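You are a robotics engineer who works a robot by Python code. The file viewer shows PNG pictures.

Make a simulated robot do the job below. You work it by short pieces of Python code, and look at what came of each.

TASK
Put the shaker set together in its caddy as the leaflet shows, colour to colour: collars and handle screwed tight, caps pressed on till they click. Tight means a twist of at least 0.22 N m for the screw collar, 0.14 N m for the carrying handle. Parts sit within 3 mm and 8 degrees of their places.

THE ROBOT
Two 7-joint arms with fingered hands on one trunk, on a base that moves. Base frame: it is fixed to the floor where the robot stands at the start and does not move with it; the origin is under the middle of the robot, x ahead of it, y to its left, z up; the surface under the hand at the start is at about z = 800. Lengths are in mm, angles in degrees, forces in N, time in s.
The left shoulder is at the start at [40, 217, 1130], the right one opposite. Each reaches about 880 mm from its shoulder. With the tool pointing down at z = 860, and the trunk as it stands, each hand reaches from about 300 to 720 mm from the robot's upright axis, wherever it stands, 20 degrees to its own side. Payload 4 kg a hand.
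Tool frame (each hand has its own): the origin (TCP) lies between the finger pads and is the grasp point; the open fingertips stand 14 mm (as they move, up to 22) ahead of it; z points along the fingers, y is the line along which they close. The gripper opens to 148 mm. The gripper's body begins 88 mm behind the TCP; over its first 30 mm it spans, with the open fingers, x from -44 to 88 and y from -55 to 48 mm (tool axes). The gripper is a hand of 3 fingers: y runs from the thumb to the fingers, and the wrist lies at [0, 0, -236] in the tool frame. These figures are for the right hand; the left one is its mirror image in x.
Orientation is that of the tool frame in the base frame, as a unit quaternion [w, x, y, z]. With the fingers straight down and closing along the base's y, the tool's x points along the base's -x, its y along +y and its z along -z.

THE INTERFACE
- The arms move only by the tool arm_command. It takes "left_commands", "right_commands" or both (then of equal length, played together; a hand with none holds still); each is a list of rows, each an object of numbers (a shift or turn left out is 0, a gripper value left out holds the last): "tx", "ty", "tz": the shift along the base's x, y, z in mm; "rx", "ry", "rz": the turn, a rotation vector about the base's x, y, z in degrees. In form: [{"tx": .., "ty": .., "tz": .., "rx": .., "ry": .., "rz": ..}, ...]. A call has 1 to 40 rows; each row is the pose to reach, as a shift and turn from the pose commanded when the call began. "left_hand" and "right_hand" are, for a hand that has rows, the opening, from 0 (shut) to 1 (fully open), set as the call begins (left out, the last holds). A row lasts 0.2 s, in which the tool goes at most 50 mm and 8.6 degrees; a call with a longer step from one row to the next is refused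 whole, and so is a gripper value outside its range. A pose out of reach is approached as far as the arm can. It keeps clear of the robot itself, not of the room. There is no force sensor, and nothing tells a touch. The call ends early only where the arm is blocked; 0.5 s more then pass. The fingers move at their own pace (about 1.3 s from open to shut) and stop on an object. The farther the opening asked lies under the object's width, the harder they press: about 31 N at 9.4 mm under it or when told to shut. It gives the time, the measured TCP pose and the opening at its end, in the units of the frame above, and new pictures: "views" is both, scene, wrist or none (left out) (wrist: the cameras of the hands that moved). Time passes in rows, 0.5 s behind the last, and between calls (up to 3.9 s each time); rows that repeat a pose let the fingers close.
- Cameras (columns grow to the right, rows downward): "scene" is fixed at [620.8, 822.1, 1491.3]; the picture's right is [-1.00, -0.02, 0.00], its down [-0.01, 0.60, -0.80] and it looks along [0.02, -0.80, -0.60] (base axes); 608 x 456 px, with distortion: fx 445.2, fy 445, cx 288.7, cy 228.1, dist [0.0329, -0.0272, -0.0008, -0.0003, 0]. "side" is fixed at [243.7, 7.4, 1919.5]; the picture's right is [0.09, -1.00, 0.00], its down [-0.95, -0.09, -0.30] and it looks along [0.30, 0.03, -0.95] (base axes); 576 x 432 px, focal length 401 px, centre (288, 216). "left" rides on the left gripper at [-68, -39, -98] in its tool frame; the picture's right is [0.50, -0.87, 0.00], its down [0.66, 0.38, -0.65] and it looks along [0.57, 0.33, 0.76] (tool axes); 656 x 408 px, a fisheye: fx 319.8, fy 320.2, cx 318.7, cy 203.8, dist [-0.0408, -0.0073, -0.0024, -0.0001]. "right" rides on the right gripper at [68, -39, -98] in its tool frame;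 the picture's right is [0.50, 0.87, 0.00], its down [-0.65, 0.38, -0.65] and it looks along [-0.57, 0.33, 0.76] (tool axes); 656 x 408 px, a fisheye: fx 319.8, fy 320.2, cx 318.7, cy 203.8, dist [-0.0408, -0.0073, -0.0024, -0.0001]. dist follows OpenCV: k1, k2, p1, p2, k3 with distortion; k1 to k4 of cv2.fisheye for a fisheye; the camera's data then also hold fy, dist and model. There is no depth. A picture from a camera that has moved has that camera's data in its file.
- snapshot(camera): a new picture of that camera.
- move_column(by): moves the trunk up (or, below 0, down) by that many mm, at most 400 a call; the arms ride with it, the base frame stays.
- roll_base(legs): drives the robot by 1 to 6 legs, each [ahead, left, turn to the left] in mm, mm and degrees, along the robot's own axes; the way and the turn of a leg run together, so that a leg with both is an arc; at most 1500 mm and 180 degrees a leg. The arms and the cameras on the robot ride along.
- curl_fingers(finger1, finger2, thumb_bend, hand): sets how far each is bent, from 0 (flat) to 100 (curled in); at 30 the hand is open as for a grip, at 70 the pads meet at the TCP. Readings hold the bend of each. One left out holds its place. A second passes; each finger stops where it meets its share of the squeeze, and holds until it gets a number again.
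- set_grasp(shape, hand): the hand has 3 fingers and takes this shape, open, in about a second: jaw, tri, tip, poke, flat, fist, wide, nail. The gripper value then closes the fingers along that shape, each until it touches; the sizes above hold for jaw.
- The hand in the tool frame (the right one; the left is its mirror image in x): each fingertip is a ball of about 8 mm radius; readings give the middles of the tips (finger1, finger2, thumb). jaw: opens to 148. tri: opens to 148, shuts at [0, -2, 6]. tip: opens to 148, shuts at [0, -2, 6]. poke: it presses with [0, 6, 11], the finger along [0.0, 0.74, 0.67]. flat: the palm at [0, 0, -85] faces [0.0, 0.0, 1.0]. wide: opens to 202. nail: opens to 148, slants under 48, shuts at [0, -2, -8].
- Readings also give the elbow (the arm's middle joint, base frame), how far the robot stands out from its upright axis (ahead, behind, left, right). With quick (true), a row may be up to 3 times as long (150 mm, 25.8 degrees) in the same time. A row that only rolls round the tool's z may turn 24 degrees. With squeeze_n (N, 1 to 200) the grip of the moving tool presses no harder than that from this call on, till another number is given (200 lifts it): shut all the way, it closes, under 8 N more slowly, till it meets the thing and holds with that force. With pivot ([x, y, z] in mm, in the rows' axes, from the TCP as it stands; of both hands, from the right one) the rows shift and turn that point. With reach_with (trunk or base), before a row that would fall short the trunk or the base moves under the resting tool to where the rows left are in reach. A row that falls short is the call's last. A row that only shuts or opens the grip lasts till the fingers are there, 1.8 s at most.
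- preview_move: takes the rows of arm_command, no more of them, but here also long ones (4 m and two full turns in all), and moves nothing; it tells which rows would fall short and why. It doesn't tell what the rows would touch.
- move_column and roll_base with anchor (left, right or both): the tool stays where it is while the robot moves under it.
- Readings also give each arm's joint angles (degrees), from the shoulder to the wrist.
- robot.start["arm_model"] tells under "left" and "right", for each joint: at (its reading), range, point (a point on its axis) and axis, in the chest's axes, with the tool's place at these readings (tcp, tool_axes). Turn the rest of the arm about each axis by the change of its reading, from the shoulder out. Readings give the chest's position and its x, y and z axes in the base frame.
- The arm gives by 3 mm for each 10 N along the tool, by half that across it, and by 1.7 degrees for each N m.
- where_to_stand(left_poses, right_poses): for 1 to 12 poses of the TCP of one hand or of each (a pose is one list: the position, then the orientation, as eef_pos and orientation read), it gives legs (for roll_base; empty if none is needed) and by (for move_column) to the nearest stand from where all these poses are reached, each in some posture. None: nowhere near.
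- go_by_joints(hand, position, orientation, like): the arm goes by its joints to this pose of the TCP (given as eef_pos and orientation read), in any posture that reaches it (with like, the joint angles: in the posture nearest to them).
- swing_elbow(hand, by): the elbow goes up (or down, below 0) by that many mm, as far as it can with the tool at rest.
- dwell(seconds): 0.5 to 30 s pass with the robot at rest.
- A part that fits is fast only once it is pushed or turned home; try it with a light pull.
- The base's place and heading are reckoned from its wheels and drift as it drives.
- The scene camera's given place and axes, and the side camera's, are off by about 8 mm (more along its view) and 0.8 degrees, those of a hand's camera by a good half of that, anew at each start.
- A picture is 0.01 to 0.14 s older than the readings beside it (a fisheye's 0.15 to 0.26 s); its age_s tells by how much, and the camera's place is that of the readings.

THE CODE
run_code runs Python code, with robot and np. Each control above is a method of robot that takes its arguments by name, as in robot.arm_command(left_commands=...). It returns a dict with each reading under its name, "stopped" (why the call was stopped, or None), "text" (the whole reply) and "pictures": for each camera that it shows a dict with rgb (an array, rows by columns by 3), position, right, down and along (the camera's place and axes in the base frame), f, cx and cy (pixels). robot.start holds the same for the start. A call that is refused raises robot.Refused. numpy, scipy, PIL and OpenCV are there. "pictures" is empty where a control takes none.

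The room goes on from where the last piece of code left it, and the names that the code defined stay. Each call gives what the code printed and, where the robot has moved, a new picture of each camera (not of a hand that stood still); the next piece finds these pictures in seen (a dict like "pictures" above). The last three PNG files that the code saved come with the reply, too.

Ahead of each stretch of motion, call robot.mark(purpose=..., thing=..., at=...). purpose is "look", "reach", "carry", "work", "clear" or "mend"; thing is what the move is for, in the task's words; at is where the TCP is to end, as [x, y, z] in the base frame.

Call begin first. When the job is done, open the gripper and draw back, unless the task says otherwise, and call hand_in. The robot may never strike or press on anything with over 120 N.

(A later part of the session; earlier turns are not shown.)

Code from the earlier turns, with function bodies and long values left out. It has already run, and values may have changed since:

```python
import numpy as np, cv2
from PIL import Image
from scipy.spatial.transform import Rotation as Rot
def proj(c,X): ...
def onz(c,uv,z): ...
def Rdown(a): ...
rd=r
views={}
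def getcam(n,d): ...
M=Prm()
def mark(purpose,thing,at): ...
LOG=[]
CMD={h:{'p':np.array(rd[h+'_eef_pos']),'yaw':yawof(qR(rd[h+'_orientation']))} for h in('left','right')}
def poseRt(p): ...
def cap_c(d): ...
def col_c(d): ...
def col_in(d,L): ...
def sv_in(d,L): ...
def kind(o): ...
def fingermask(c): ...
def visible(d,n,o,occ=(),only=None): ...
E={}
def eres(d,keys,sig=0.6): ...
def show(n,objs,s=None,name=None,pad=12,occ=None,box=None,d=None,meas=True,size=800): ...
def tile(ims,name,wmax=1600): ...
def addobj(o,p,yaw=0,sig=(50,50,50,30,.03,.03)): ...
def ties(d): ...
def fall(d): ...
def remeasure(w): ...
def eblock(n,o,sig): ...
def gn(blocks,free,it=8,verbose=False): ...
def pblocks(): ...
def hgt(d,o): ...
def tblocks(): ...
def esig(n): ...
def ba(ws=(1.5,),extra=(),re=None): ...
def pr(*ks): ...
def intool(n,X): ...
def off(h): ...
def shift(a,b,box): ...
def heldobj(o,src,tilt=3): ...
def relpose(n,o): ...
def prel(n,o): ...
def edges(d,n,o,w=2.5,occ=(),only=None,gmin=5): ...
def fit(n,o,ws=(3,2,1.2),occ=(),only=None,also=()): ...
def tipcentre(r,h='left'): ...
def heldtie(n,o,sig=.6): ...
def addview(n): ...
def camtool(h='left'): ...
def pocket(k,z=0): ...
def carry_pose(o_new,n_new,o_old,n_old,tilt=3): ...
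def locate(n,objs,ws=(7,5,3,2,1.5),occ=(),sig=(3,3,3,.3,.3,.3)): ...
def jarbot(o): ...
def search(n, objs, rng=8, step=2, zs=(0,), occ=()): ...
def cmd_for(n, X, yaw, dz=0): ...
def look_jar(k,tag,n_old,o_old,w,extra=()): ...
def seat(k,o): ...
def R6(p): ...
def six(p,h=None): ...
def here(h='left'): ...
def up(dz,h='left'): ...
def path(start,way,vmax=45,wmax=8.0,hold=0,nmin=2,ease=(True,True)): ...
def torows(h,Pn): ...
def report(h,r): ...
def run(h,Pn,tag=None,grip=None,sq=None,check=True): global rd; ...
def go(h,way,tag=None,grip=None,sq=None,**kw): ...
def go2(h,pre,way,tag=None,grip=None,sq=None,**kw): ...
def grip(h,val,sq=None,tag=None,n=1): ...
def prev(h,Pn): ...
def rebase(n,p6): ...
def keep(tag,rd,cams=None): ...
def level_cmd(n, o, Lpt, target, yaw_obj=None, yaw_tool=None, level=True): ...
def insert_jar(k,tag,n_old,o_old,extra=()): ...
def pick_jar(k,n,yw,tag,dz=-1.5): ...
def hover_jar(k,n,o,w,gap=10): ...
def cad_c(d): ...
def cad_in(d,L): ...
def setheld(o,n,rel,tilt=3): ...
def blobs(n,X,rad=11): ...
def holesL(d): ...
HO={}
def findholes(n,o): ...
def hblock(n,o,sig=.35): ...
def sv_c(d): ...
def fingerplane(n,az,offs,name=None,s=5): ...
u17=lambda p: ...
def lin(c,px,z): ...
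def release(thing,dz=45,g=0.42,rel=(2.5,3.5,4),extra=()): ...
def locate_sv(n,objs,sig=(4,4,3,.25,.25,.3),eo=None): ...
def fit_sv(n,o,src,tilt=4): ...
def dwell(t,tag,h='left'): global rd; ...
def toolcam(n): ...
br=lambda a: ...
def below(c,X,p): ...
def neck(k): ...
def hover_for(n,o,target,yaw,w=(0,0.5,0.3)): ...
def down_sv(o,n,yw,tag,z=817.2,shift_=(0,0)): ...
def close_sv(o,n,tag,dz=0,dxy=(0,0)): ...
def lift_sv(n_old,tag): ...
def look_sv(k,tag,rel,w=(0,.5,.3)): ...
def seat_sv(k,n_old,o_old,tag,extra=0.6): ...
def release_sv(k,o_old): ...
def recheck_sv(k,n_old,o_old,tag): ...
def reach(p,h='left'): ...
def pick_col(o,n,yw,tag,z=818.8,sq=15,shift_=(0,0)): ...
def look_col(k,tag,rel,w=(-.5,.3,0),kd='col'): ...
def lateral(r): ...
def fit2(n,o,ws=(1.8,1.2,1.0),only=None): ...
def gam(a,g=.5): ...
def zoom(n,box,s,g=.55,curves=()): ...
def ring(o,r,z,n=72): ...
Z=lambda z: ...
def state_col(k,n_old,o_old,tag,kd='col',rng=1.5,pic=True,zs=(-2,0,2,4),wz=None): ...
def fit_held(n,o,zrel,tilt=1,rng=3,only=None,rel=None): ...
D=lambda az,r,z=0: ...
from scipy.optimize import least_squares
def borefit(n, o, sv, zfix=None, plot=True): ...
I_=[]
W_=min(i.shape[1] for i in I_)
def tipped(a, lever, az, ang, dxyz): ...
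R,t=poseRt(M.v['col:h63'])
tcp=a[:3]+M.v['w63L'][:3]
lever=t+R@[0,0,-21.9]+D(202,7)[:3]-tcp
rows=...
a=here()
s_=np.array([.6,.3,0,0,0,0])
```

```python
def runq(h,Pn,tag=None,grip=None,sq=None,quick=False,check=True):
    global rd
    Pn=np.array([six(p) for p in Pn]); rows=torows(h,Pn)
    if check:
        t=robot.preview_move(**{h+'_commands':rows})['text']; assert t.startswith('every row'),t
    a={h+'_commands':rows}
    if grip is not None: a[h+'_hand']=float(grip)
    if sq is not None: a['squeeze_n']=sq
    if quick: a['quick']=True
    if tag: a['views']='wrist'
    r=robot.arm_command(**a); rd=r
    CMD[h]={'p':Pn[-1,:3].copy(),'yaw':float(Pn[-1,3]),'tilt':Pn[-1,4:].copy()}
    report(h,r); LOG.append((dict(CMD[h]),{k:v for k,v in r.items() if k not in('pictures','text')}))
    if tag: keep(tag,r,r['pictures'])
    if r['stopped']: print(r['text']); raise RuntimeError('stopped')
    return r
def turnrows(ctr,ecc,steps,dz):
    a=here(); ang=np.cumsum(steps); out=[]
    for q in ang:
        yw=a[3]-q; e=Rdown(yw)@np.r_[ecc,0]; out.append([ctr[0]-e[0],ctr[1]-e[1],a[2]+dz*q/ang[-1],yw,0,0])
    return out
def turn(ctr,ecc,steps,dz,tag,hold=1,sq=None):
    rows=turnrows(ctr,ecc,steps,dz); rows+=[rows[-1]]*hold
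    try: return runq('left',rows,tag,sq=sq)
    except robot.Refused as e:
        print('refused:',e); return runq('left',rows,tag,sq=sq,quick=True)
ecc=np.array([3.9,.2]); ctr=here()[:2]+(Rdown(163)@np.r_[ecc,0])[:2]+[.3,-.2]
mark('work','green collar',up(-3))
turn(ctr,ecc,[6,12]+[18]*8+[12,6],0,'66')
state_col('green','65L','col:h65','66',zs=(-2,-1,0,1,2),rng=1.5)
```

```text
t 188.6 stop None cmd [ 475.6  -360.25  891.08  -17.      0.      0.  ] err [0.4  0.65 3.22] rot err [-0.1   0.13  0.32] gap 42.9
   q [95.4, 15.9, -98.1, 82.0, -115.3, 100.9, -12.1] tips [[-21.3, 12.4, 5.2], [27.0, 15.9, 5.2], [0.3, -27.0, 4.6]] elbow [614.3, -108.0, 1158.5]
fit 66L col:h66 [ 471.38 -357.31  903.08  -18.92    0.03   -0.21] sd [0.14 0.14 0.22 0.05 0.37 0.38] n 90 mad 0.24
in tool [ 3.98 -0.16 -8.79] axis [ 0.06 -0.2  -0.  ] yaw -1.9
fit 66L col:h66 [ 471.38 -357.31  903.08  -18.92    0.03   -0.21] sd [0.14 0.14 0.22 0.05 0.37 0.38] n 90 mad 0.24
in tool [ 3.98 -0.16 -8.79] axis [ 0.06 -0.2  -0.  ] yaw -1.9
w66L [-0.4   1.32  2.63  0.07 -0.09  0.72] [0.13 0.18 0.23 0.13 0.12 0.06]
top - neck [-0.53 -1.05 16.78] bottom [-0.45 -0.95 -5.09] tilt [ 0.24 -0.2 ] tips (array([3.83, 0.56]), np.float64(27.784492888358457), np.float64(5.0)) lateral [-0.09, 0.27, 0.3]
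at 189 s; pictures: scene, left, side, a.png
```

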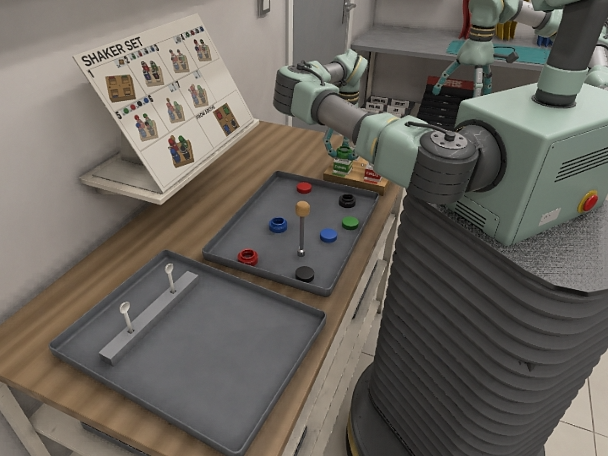

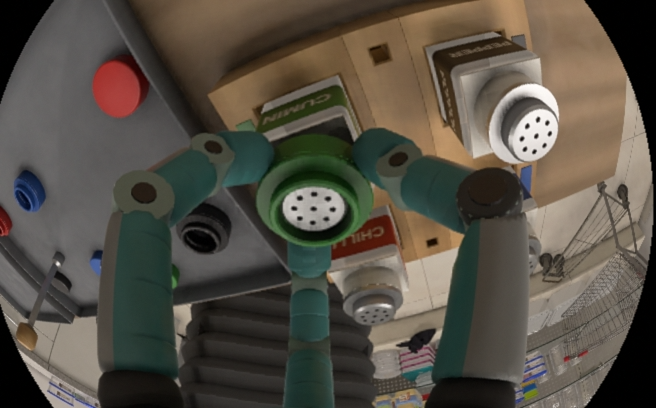

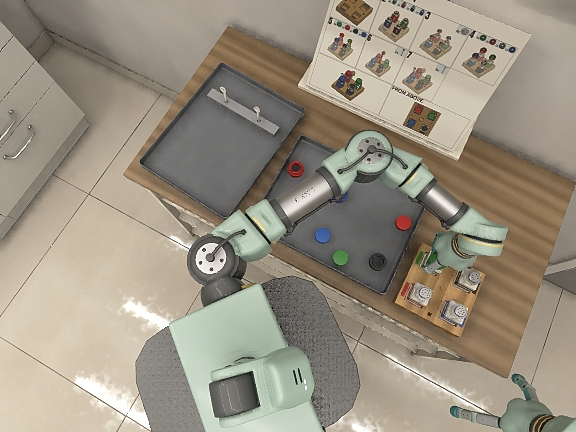

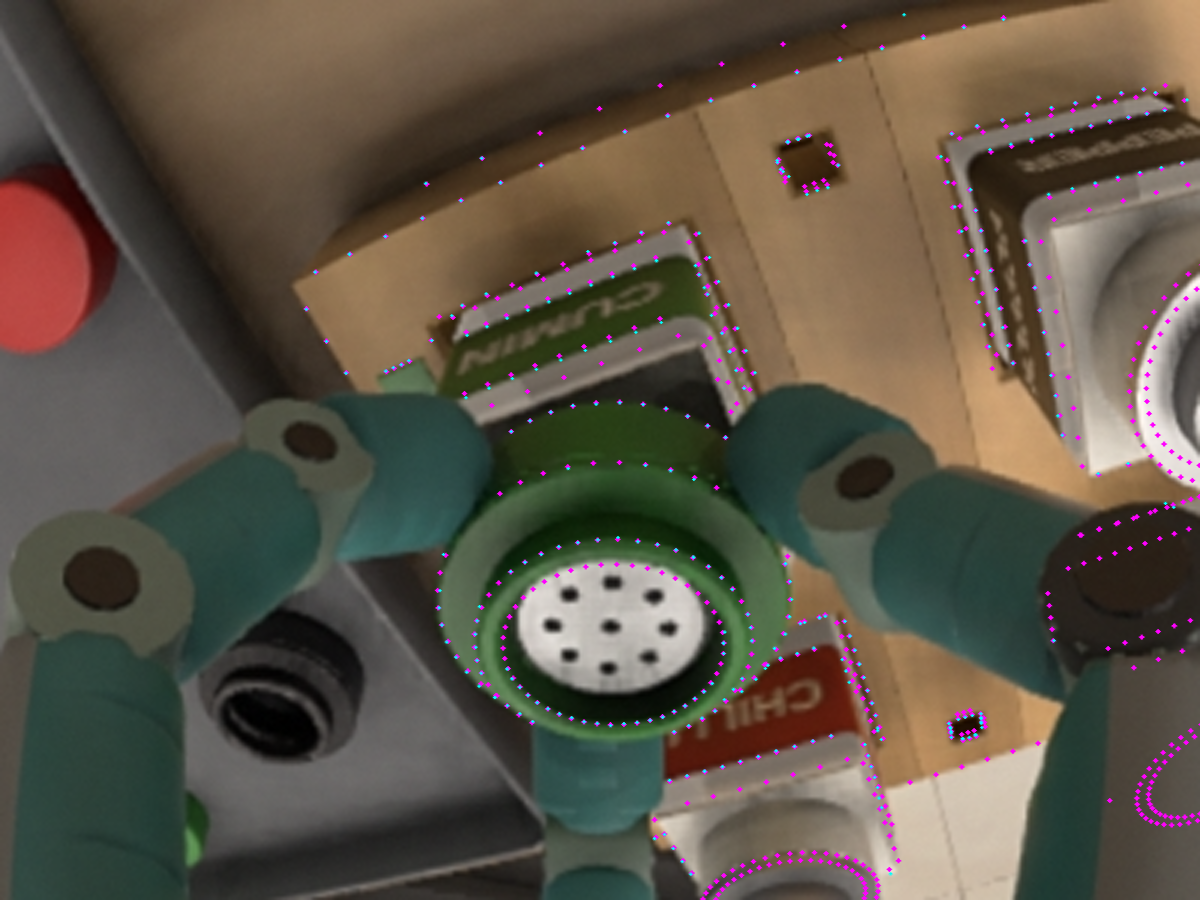

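```python
def dome(tag,k,guess=None):
    n=tag+'L'; o='sv:i'+tag; c_=M.v['col:h'+tag]
    best=None
    for dz in ([-7,-6,-5,-4,-3,-2,-1] if guess is None else [guess]):
        M.add(o,[c_[0],c_[1],c_[2]+dz,M.v['sv:P'+k][3],0,0],[.15,.15,50,30,.1,.1])
        try:
            findholes(n,o); gn([hblock(n,o)],[o],10); r=np.abs(hblock(n,o)[0](M.v)*.35).mean(); s=(len(HO[n,o][0])-5*r)
            if best is None or s>best[0]: best=(s,M.v[o].copy(),r,len(HO[n,o][0]))
        except Exception as e: pass
    if best: M.v[o]=best[1]; print(tag,'collar top - dome top %.2f'%(c_[2]-best[1][2]),'yaw %.1f'%best[1][3],'res %.2f'%best[2],best[3])
dome('64','green',-8); dome('65','green'); dome('66','green')
turn(ctr,ecc,[6,12,18,18,18,12,6],-.5,'67')
state_col('green','66L','col:h66','67',zs=(-2,-1,0,1,2),rng=1.5); dome('67','green')
```

```text
64 collar top - dome top 7.60 yaw -3.9 res 0.22 9
65 collar top - dome top 5.89 yaw -3.1 res 0.13 9
66 collar top - dome top 4.39 yaw -2.9 res 0.13 9
t 190.5 stop None cmd [ 470.6  -362.59  890.58 -107.      0.      0.  ] err [ 0.2  -0.01  2.52] rot err [ 0.16 -0.02  0.17] gap 43.3
   q [100.1, 13.9, -106.4, 81.4, -106.0, 93.1, -99.5] tips [[-19.7, 12.6, 4.8], [27.0, 15.9, 5.2], [0.1, -28.2, 5.4]] elbow [602.1, -118.0, 1184.0]
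fit 67L col:h67 [ 471.3  -356.99  901.73 -108.17    0.06   -0.07] sd [0.13 0.13 0.21 0.05 0.33 0.35] n 105 mad 0.19
in tool [ 4.43 -0.14 -8.62] axis [ 0.    0.02 -0.  ] yaw -1.89
fit 67L col:h67 [ 471.29 -356.99  901.73 -108.17    0.06   -0.06] sd [0.13 0.13 0.21 0.05 0.33 0.35] n 105 mad 0.19
in tool [ 4.43 -0.14 -8.62] axis [ 0.    0.02 -0.  ] yaw -1.89
w67L [-0.71  1.48  2.25  0.13 -0.15  0.77] [0.21 0.21 0.25 0.18 0.18 0.09]
top - neck [-0.87  0.1  15.75] bottom [-0.82  0.15 -6.12] tilt [ 0.13 -0.13] tips (array([ 4.71, -0.76]), np.float64(27.826489687691023), np.float64(5.133333333333334)) lateral [-1.06, 0.27, 0.1]
67 collar top - dome top 2.91 yaw -3.4 res 0.14 9
at 190 s; pictures: scene, left, side, a.png
```

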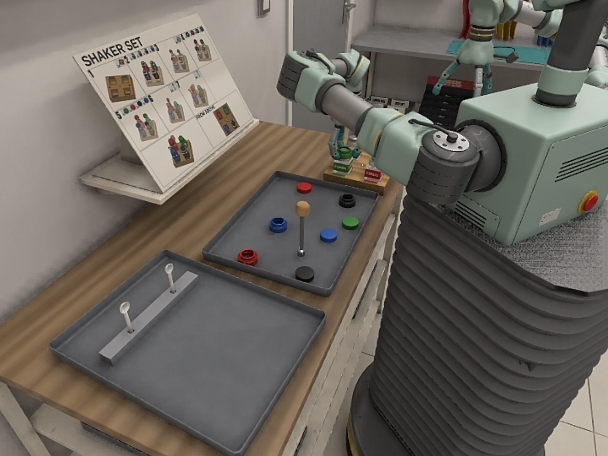

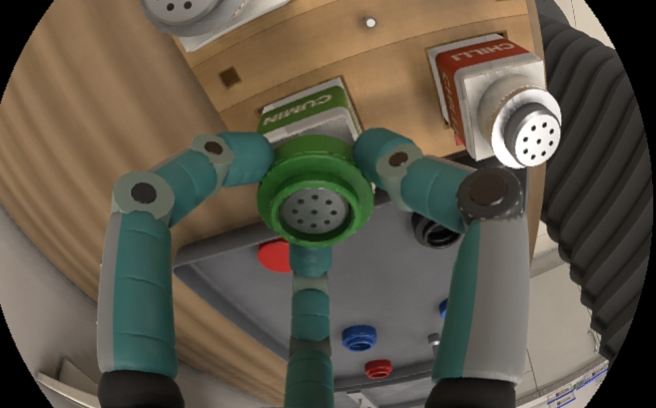

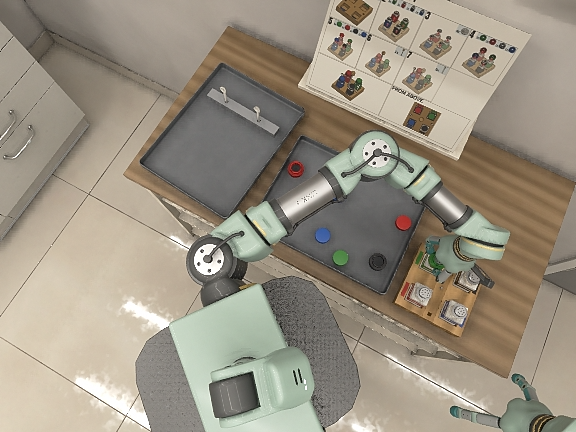

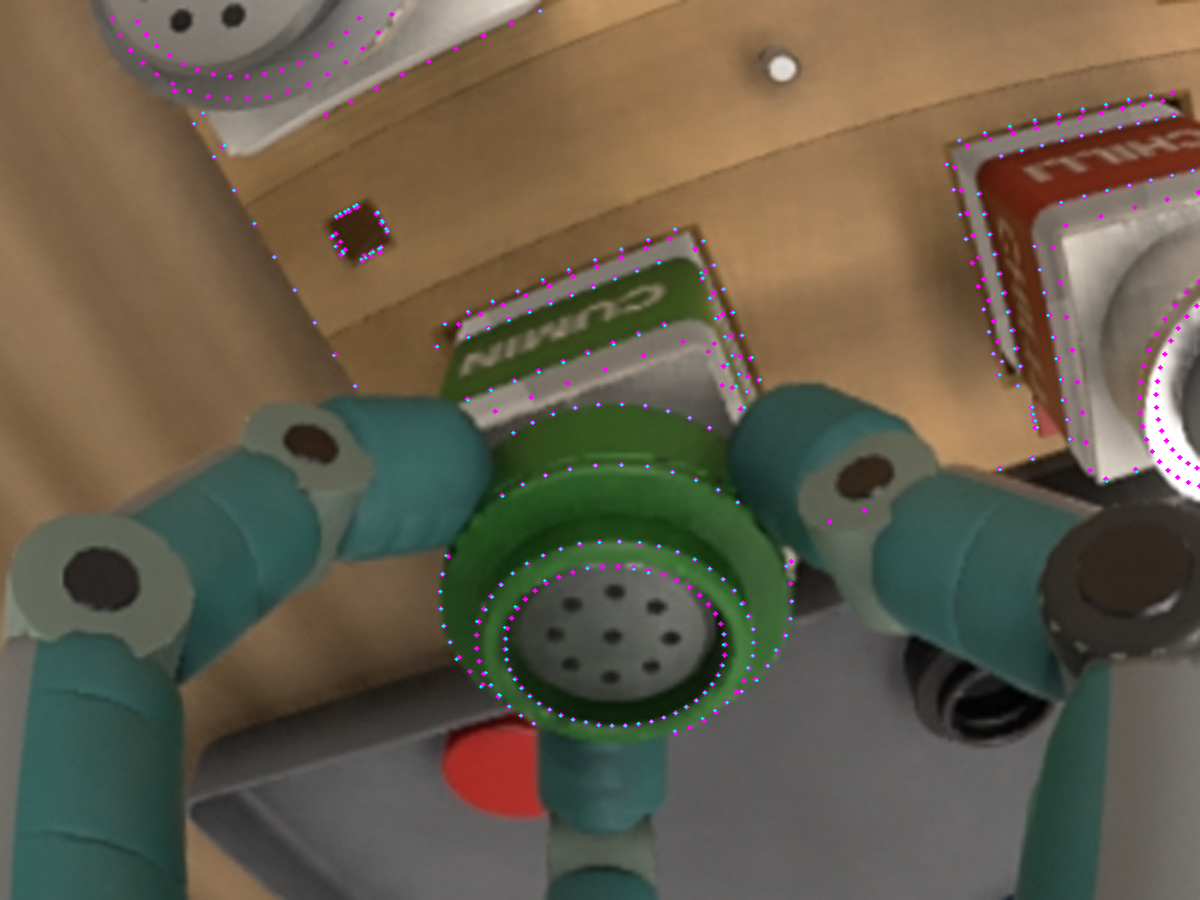

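```python
def step(k,old,tag,steps,dz=0,sq=None,pic=True):
    turn(ctr,ecc,steps,dz,tag,sq=sq)
    state_col(k,old+'L','col:h'+old,tag,zs=(-2,-1,0,1,2),rng=1.5,pic=pic); dome(tag,k)
    n=tag+'L'; J_='jar:P'+k; M.add('jar:t',M.v[J_],[1,1,.3,10,.5,.5]); 
    for w in(3,2,1.2):
        E[n,'jar:t']=edges(M.v,n,'jar:t',w,occ=['col:h'+tag],only=['sh','l1','l2']); gn([eblock(n,'jar:t',.8)],['jar:t'],8)
    print('jar twist',(M.v['jar:t']-M.v[J_]).round(2))
step('green','67','68',[6,13,6],-.3)
```

```text
t 191.7 stop None cmd [ 469.17 -361.68  890.28 -132.      0.      0.  ] err [0.13 0.78 2.42] rot err [ 0.26 -0.01  0.01] gap 43.3
   q [100.1, 13.8, -106.8, 81.7, -105.8, 92.6, -124.1] tips [[-19.7, 12.6, 4.8], [27.0, 15.9, 5.2], [0.1, -28.2, 5.4]] elbow [600.6, -118.6, 1185.2]
fit 68L col:h68 [ 471.24 -356.74  901.5  -133.11   -0.32   -0.15] sd [0.17 0.08 0.21 0.05 0.34 0.32] n 112 mad 0.20
in tool [ 4.46 -0.19 -8.79] axis [ 0.33 -0.3  -0.  ] yaw -1.88
fit 68L col:h68 [ 471.24 -356.74  901.5  -133.11   -0.32   -0.15] sd [0.17 0.08 0.21 0.05 0.34 0.32] n 112 mad 0.20
in tool [ 4.46 -0.19 -8.79] axis [ 0.33 -0.3  -0.  ] yaw -1.88
w68L [-0.89  1.24  2.23  0.31 -0.15  0.12] [0.19 0.17 0.25 0.17 0.18 0.1 ]
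top - neck [-0.75 -0.11 15.62] bottom [-0.69 -0.17 -6.25] tilt [-0.14 -0.14] tips (array([ 4.71, -0.76]), np.float64(27.826489687691023), np.float64(5.133333333333334)) lateral [-1.06, 0.27, 0.1]
68 collar top - dome top 2.70 yaw -3.7 res 0.13 9
jar twist [-0.16  0.06 -0.01 -0.5   0.07 -0.12]
at 192 s; pictures: scene, left, side, a.png
```

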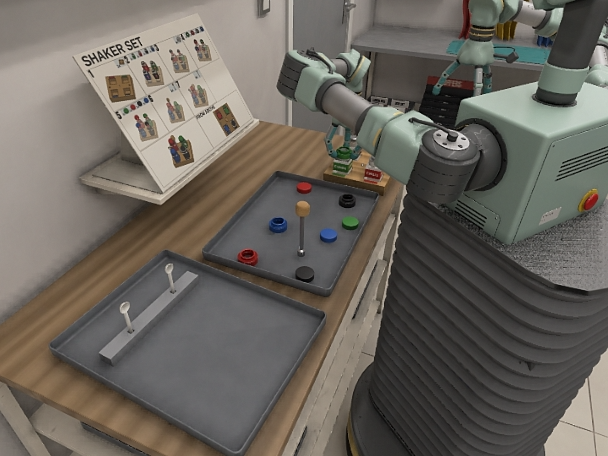

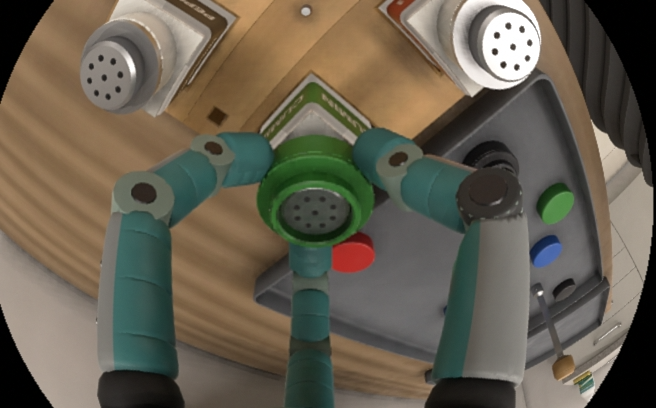

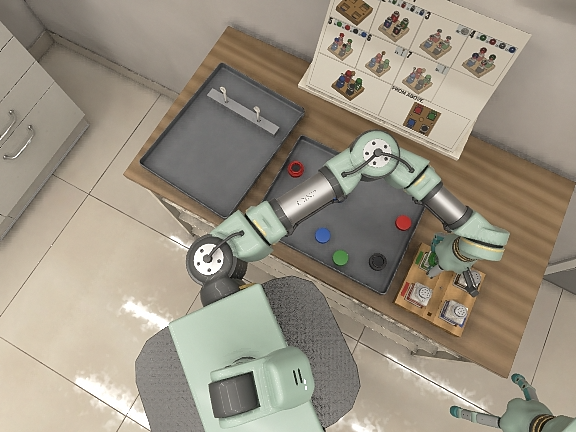

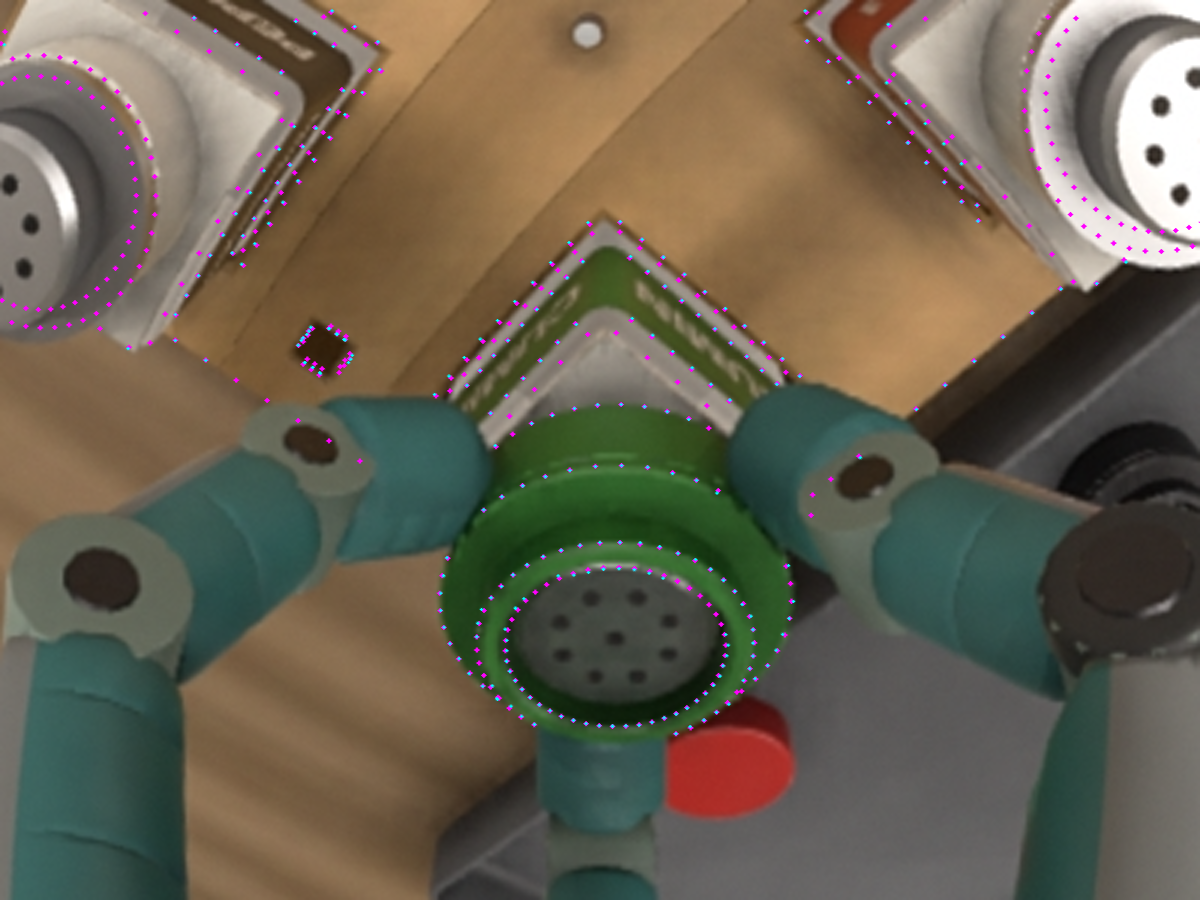

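```python
step('green','68','69',[6,15,15,6],-.4)
```

```text
t 193.2 stop None cmd [ 468.03 -359.13  889.88 -174.      0.      0.  ] err [-1.13  1.53  2.22] rot err [ 0.13 -0.34  0.19] gap 43.3
   q [101.9, 13.5, -109.7, 82.7, -102.8, 89.8, -164.5] tips [[-19.7, 12.6, 4.8], [27.0, 15.9, 5.2], [0.1, -28.2, 5.4]] elbow [599.5, -117.2, 1192.6]
fit 69L col:h69 [ 471.7  -357.24  900.81 -175.75    0.04    0.1 ] sd [0.15 0.09 0.2  0.05 0.34 0.31] n 110 mad 0.20
in tool [ 4.63 -0.21 -8.7 ] axis [ 0.27 -0.24 -0.  ] yaw -1.86
fit 69L col:h69 [ 471.7  -357.24  900.81 -175.75    0.04    0.1 ] sd [0.15 0.09 0.2  0.05 0.34 0.31] n 110 mad 0.20
in tool [ 4.63 -0.21 -8.7 ] axis [ 0.27 -0.24 -0.  ] yaw -1.86
w69L [-0.73  1.8   1.89  0.12 -0.13  0.37] [0.21 0.21 0.26 0.17 0.17 0.09]
top - neck [ 0.02  0.3  14.77] bottom [-0.03  0.24 -7.1 ] tilt [-0.15  0.11] tips (array([ 4.71, -0.76]), np.float64(27.826489687691023), np.float64(5.133333333333334)) lateral [-1.06, 0.27, 0.1]
69 collar top - dome top 2.50 yaw -4.0 res 0.25 9
jar twist [ 0.11 -0.09  0.01 -0.79  0.04  0.07]
at 193 s; pictures: scene, left, side, a.png
```

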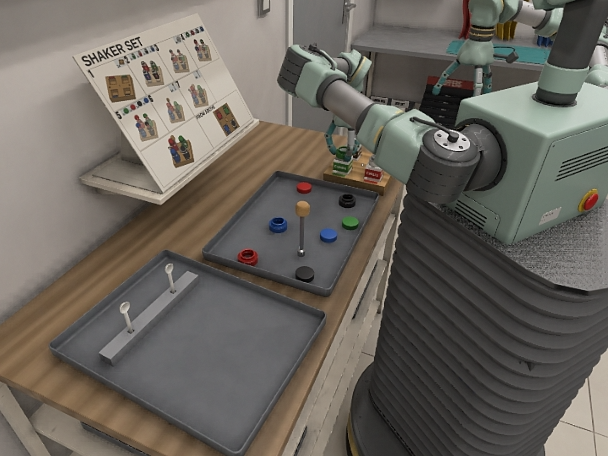

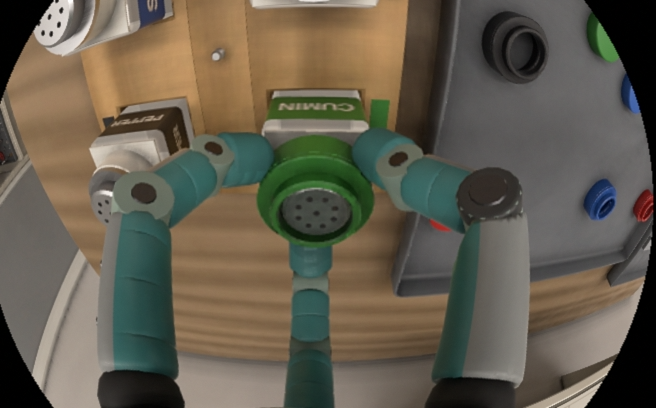

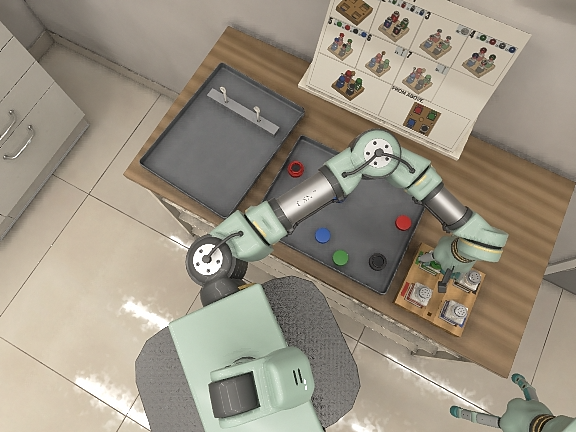

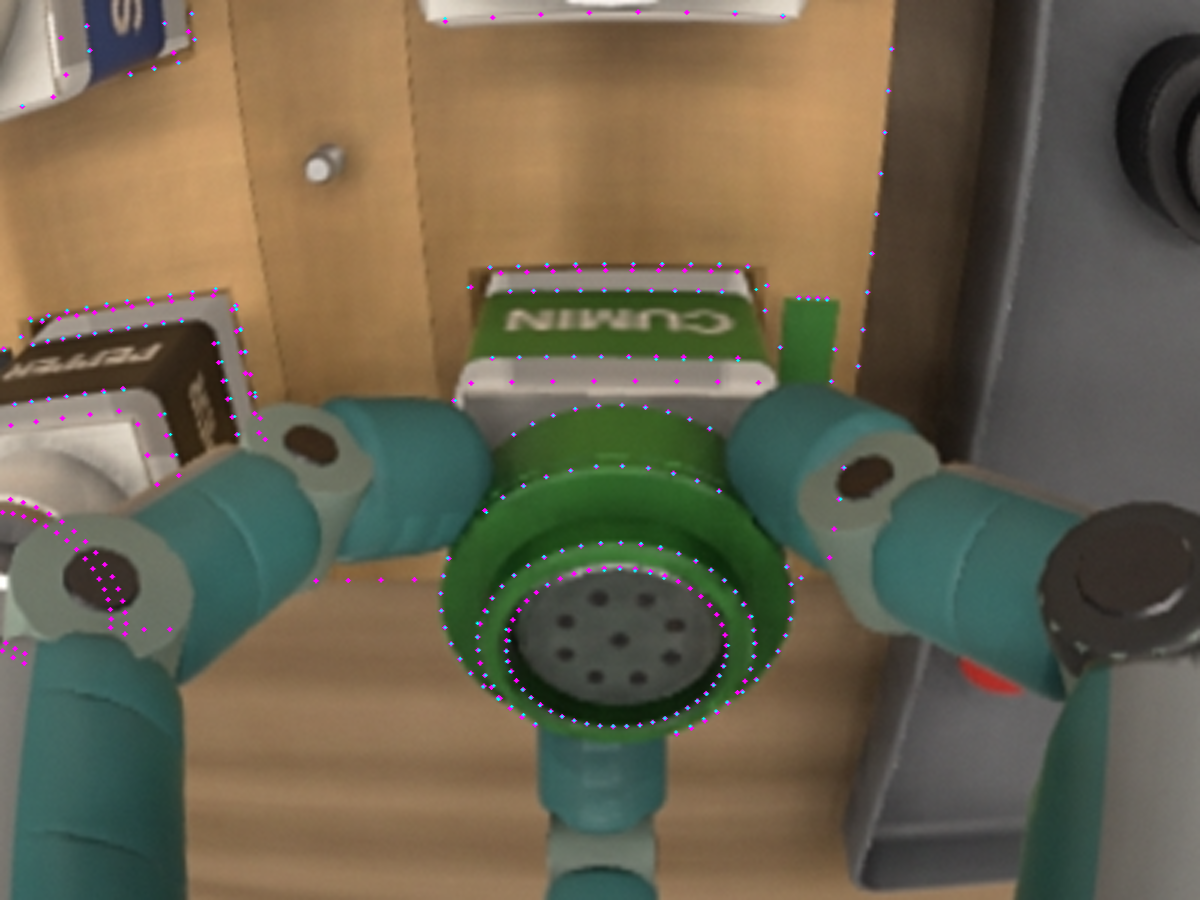

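```python
W0=np.array([-.7,1.55])
def regrip(k,old,tag,yaw,zrel=-6.8,sq=15,g=.40,kd='col',c_=None):
    global ctr,ecc
    c_=M.v[kd+':h'+old][:3] if c_ is None else c_
    a=here(); t=np.r_[c_[:2]-W0,c_[2]+zrel]
    b=a.copy(); b[2]+=(t[2]-a[2])*.6; rows=[b,np.r_[(a[:2]+t[:2])/2,t[2],a[3],0,0]]
    d=yaw-a[3]; m=int(np.ceil(d/23+1.2)); w=np.ones(m); w[0]=w[-1]=.4; f=np.cumsum(w)/w.sum()
    for i,q in enumerate(f): rows.append(np.r_[t[:2] if i else (rows[1][:2]+t[:2])/2,t[2],a[3]+d*q,0,0])
    runq('left',rows,grip=g)
    grip('left',0,sq,tag,n=2)
    n=tag+'L'; o=kd+':h'+tag; M.v['w'+n][:3]=np.r_[W0,0]
    return n,o
print(np.mean([M.v['col:h%d'%i][:2] for i in(65,66,67,68,69)],axis=0)-neck('green')[:2])
mark('work','green collar',M.v['col:h69'][:3]-[0,0,7])
n,o=regrip('green','69','70',160,c_=np.r_[neck('green')[:2]+[-.5,0],900.5])
fit_held(n,o,-6.8); state_col('green',n,o,'70',zs=(-2,-1,0,1,2)); dome('70','green')
```

```text
[-0.55 -0.09]
t 197.4 stop None cmd [ 472.04 -358.48  893.7   160.      0.      0.  ] err [ 1.56  0.68 -0.4 ] rot err [ 0.23 -0.04 -0.04] gap 59.8
   q [81.8, 15.1, -75.4, 82.7, -144.4, 126.1, 151.4] tips [[-32.9, 18.6, 6.1], [33.7, 18.8, 6.1], [0.0, -37.0, 4.8]] elbow [606.1, -112.9, 1081.4]
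t 198.8 stop None cmd [ 472.04 -358.48  893.7   160.      0.      0.  ] err [ 1.36  0.88 -0.8 ] rot err [ 0.23 -0.04 -0.15] gap 42.8
   q [81.7, 15.1, -75.4, 82.9, -144.4, 126.1, 151.4] tips [[-24.7, 15.5, 4.8], [23.2, 13.5, 5.2], [-0.1, -28.1, 5.7]] elbow [606.1, -112.9, 1081.4]
fit 70L col:h70 [ 471.   -356.01  902.2   160.     -0.24    0.03] sd [0.11 0.13 0.2  0.05 0.3  0.31] n 112 mad 0.21
in tool [-0.64 -0.75 -8.5 ] axis [-0.06 -0.24 -0.  ] yaw 0.01
fit 70L col:h70 [ 471.   -356.01  901.4   160.01   -0.27    0.04] sd [0.11 0.13 0.2  0.05 0.31 0.33] n 112 mad 0.22
in tool [-0.64 -0.75 -8.5 ] axis [-0.06 -0.26 -0.  ] yaw 0.01
fit 70L col:h70 [ 471.   -356.01  901.4   160.01   -0.27    0.04] sd [0.11 0.13 0.2  0.05 0.31 0.33] n 112 mad 0.22
in tool [-0.64 -0.75 -8.5 ] axis [-0.06 -0.26 -0.  ] yaw 0.01
w70L [-0.1   1.63 -0.04 -0.   -0.23 -0.26] [0.21 0.17 0.29 0.16 0.15 0.08]
top - neck [-0.28  1.01 16.45] bottom [-0.21  0.9  -5.42] tilt [-0.27 -0.18] tips (array([-1.36, -0.07]), np.float64(28.058151062873637), np.float64(5.233333333333333)) lateral [-1.07, 0.09, -0.1]
70 collar top - dome top 2.86 yaw -0.9 res 0.11 9
at 199 s; pictures: scene, left, side, a.png
```

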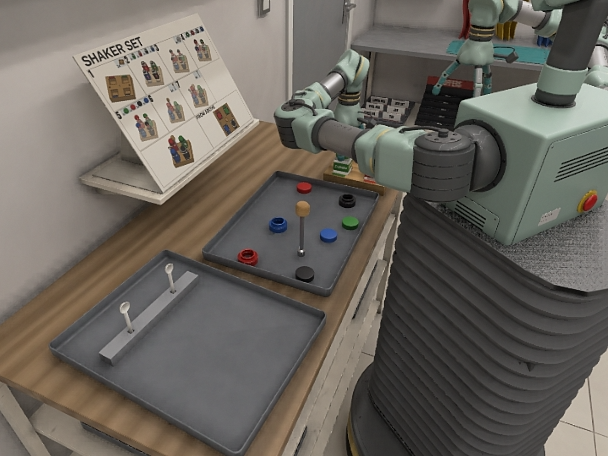

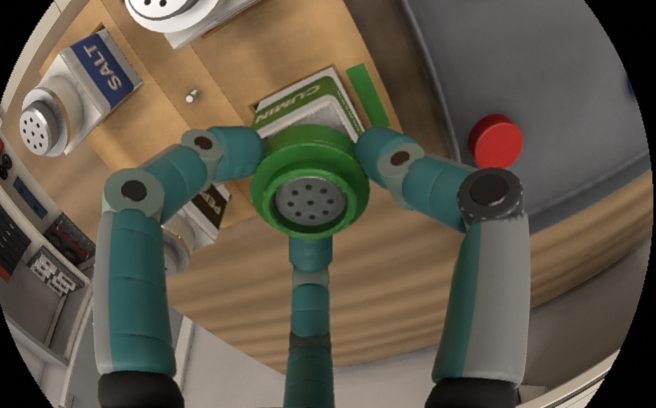

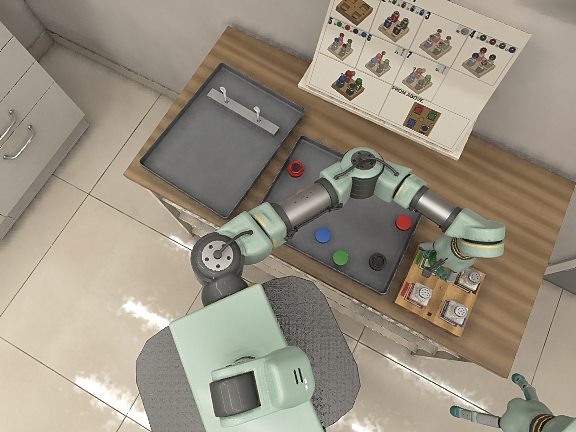

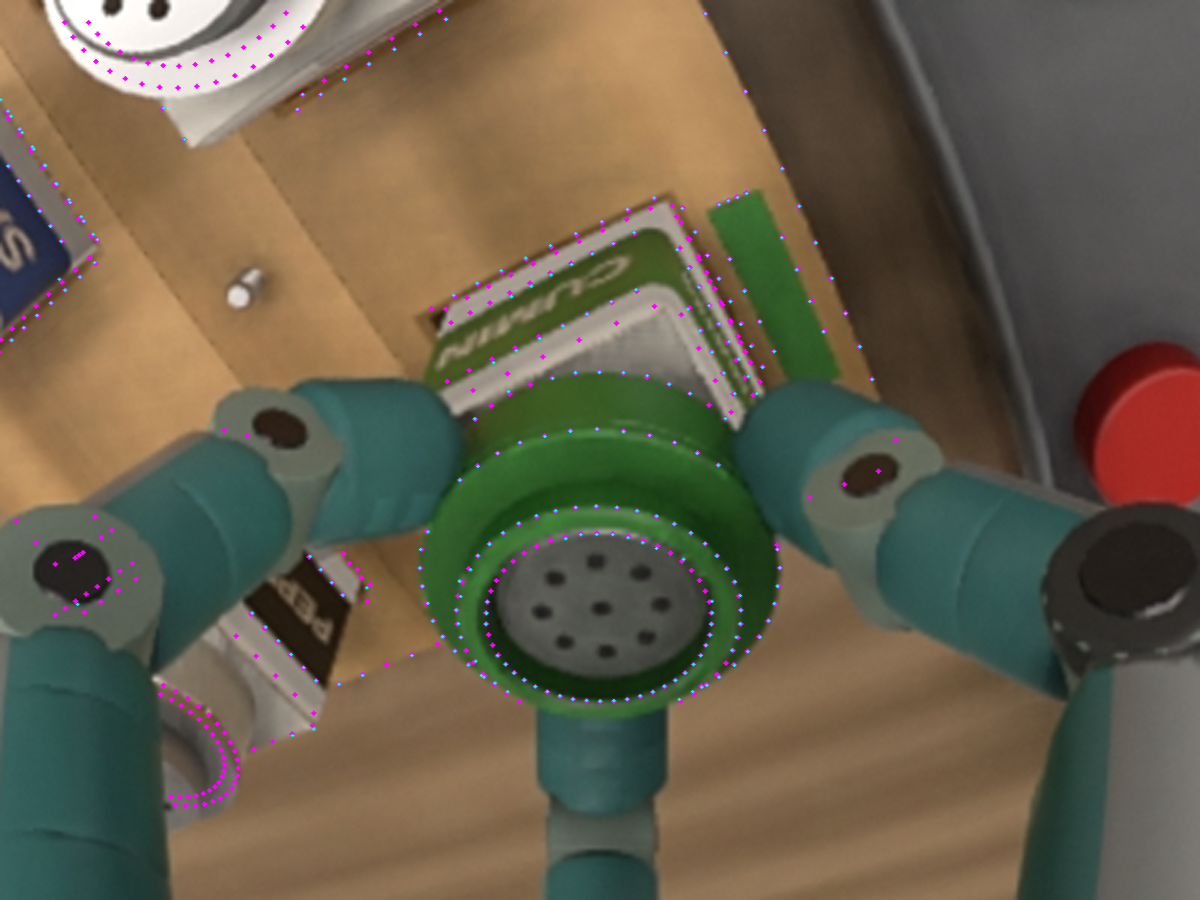

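```python
ecc=np.array([-.9,-.4]); ctr=neck('green')[:2]+[-.5,0]-W0
step('green','70','71',[6,14,14,6],-3.5)
```

```text
t 200.2 stop None cmd [ 472.15 -359.46  890.2   120.      0.      0.  ] err [-0.45  2.26  2.3 ] rot err [ 0.24 -0.27 -0.16] gap 42.8
   q [85.5, 15.6, -82.0, 82.3, -135.6, 118.6, 116.3] tips [[-23.9, 14.9, 5.1], [24.3, 12.4, 5.4], [-0.1, -28.1, 5.7]] elbow [613.9, -113.8, 1103.9]
fit 71L col:h71 [ 472.52 -357.01  901.31  119.76   -0.32    0.15] sd [0.07 0.16 0.21 0.05 0.32 0.35] n 99 mad 0.19
in tool [-0.46 -0.85 -8.81] axis [-0.09 -0.48 -0.  ] yaw 0.02
fit 71L col:h71 [ 472.52 -357.01  901.31  119.76   -0.32    0.15] sd [0.07 0.16 0.21 0.05 0.32 0.35] n 99 mad 0.19
in tool [-0.46 -0.85 -8.81] axis [-0.09 -0.49 -0.  ] yaw 0.02
w71L [-0.73  2.56  2.35  0.13 -0.61  0.47] [0.17 0.16 0.23 0.13 0.13 0.07]
top - neck [-0.03  0.83 15.66] bottom [ 0.06  0.76 -6.21] tilt [-0.19 -0.24] tips (array([-0.52, -0.25]), np.float64(27.856800215007055), np.float64(5.3999999999999995)) lateral [-0.95, -1.41, -0.1]
71 collar top - dome top 2.83 yaw -5.0 res 0.17 9
jar twist [ 0.04  0.03  0.   -1.7   0.1  -0.06]
at 200 s; pictures: scene, left, side, a.png
```

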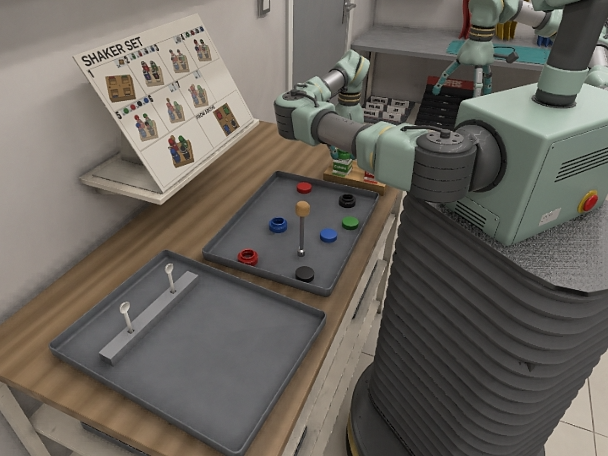

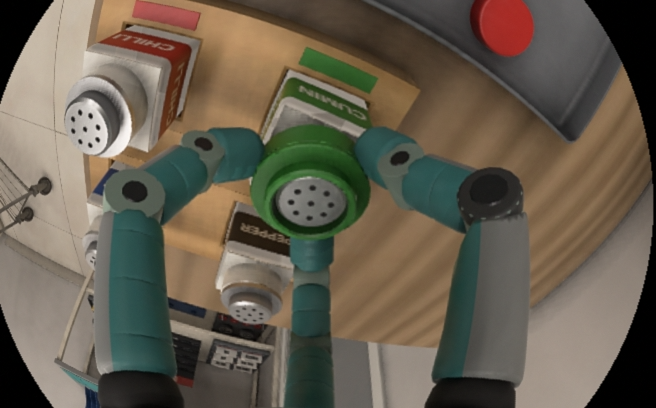

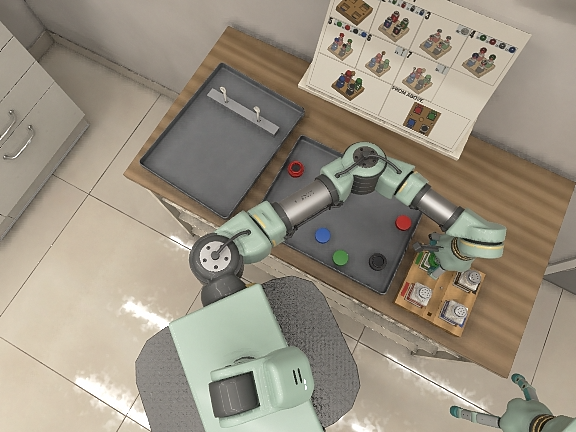

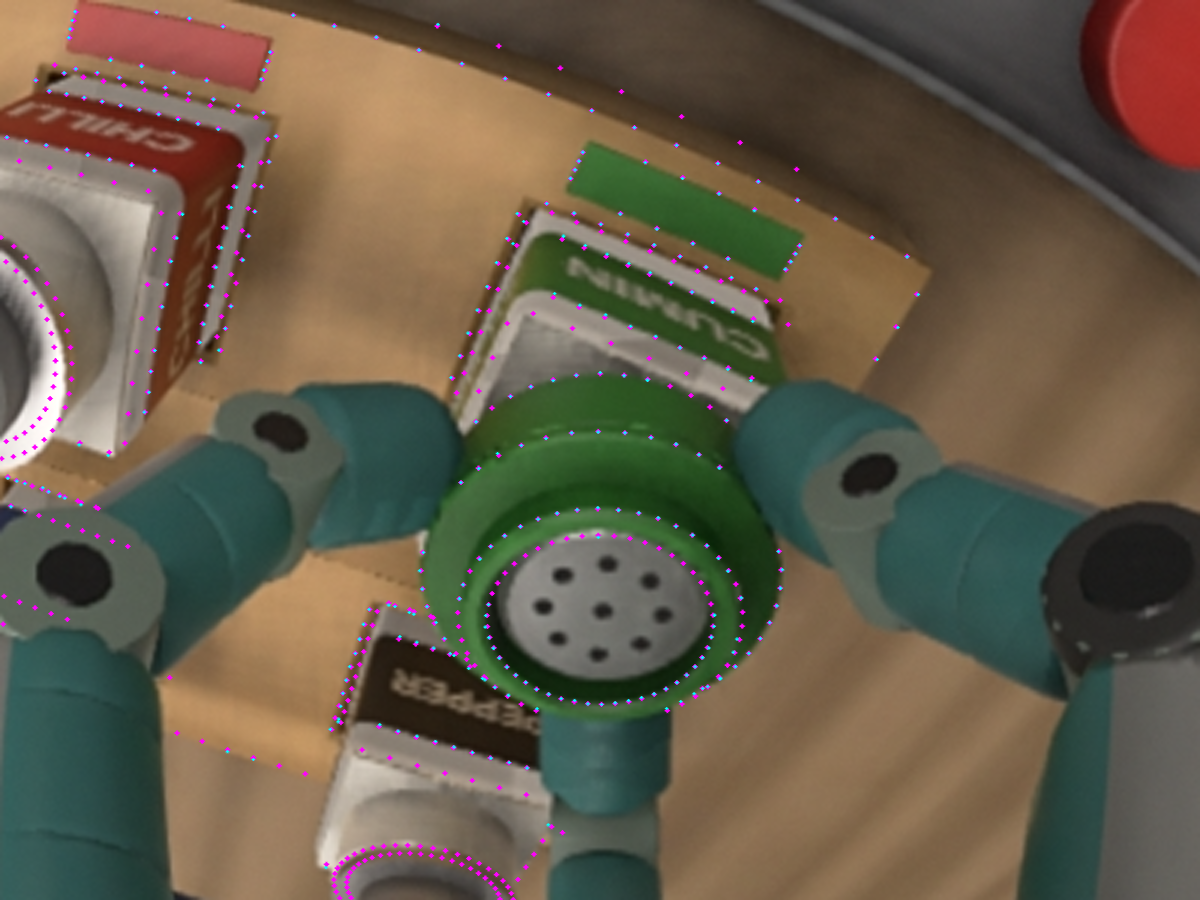

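```python
A=[zoom(n,(245,115,380,250),6,.6) for n in('68L','69L','70L','71L')]
Image.fromarray(np.vstack([np.hstack(A[:2]),np.hstack(A[2:])])).save('a.png')
FB={'f1knuckle':(185,128,225,165),'thumbknuckle':(380,140,422,178),'f2':(292,262,332,330),'f1mid':(105,168,170,215),'thmid':(455,168,525,215)}
for a_,b_ in(('65L','66L'),('66L','67L'),('67L','68L'),('68L','69L'),('70L','71L')):
    print(a_,b_,{k:shift(views[a_]['rgb'],views[b_]['rgb'],bx)[0].round(2).tolist() for k,bx in FB.items()})
for n in('65L','66L','67L','68L','69L','70L','71L'): print(n,views[n].get('age_s'),views[n]['rd']['left_bend'],views[n]['rd']['left_finger_gap'],M.v['w'+n][5].round(2))
```

```text
65L 66L {'f1knuckle': [0.4099999964237213, 3.8299999237060547], 'thumbknuckle': [-2.190000057220459, 2.119999885559082], 'f2': [-3.880000114440918, -0.11999999731779099], 'f1mid': [-0.49000000953674316, 0.41999998688697815], 'thmid': [0.28999999165534973, 0.6399999856948853]}
66L 67L {'f1knuckle': [0.46000000834465027, 0.4300000071525574], 'thumbknuckle': [-0.03999999910593033, -0.49000000953674316], 'f2': [1.7200000286102295, -0.23000000417232513], 'f1mid': [0.36000001430511475, 0.1599999964237213], 'thmid': [-1.2799999713897705, -0.27000001072883606]}
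67L 68L {'f1knuckle': [0.12999999523162842, 0.5199999809265137], 'thumbknuckle': [-1.9199999570846558, 1.2300000190734863], 'f2': [-0.4000000059604645, 0.0], 'f1mid': [0.12999999523162842, 0.05000000074505806], 'thmid': [-0.23999999463558197, -0.009999999776482582]}
68L 69L {'f1knuckle': [1.350000023841858, 0.28999999165534973], 'thumbknuckle': [-0.029999999329447746, -0.019999999552965164], 'f2': [1.059999942779541, 0.47999998927116394], 'f1mid': [0.33000001311302185, 0.2800000011920929], 'thmid': [0.03999999910593033, -0.029999999329447746]}
70L 71L {'f1knuckle': [0.4099999964237213, 1.1200000047683716], 'thumbknuckle': [-0.33000001311302185, 0.09000000357627869], 'f2': [1.2599999904632568, 0.029999999329447746], 'f1mid': [0.9800000190734863, 0.6299999952316284], 'thmid': [-0.18000000715255737, 0.3400000035762787]}
65L 0.189 [61.0, 58.0, 59.0] 43.0 -0.02
66L 0.185 [61.0, 58.0, 59.0] 42.9 0.72
67L 0.161 [62.0, 58.0, 59.0] 43.3 0.77
68L 0.183 [62.0, 58.0, 59.0] 43.3 0.12
69L 0.189 [62.0, 58.0, 59.0] 43.3 0.37
70L 0.181 [59.0, 60.0, 58.0] 42.8 -0.26
71L 0.17 [59.0, 60.0, 58.0] 42.8 0.47
at 200 s; pictures: a.png
```

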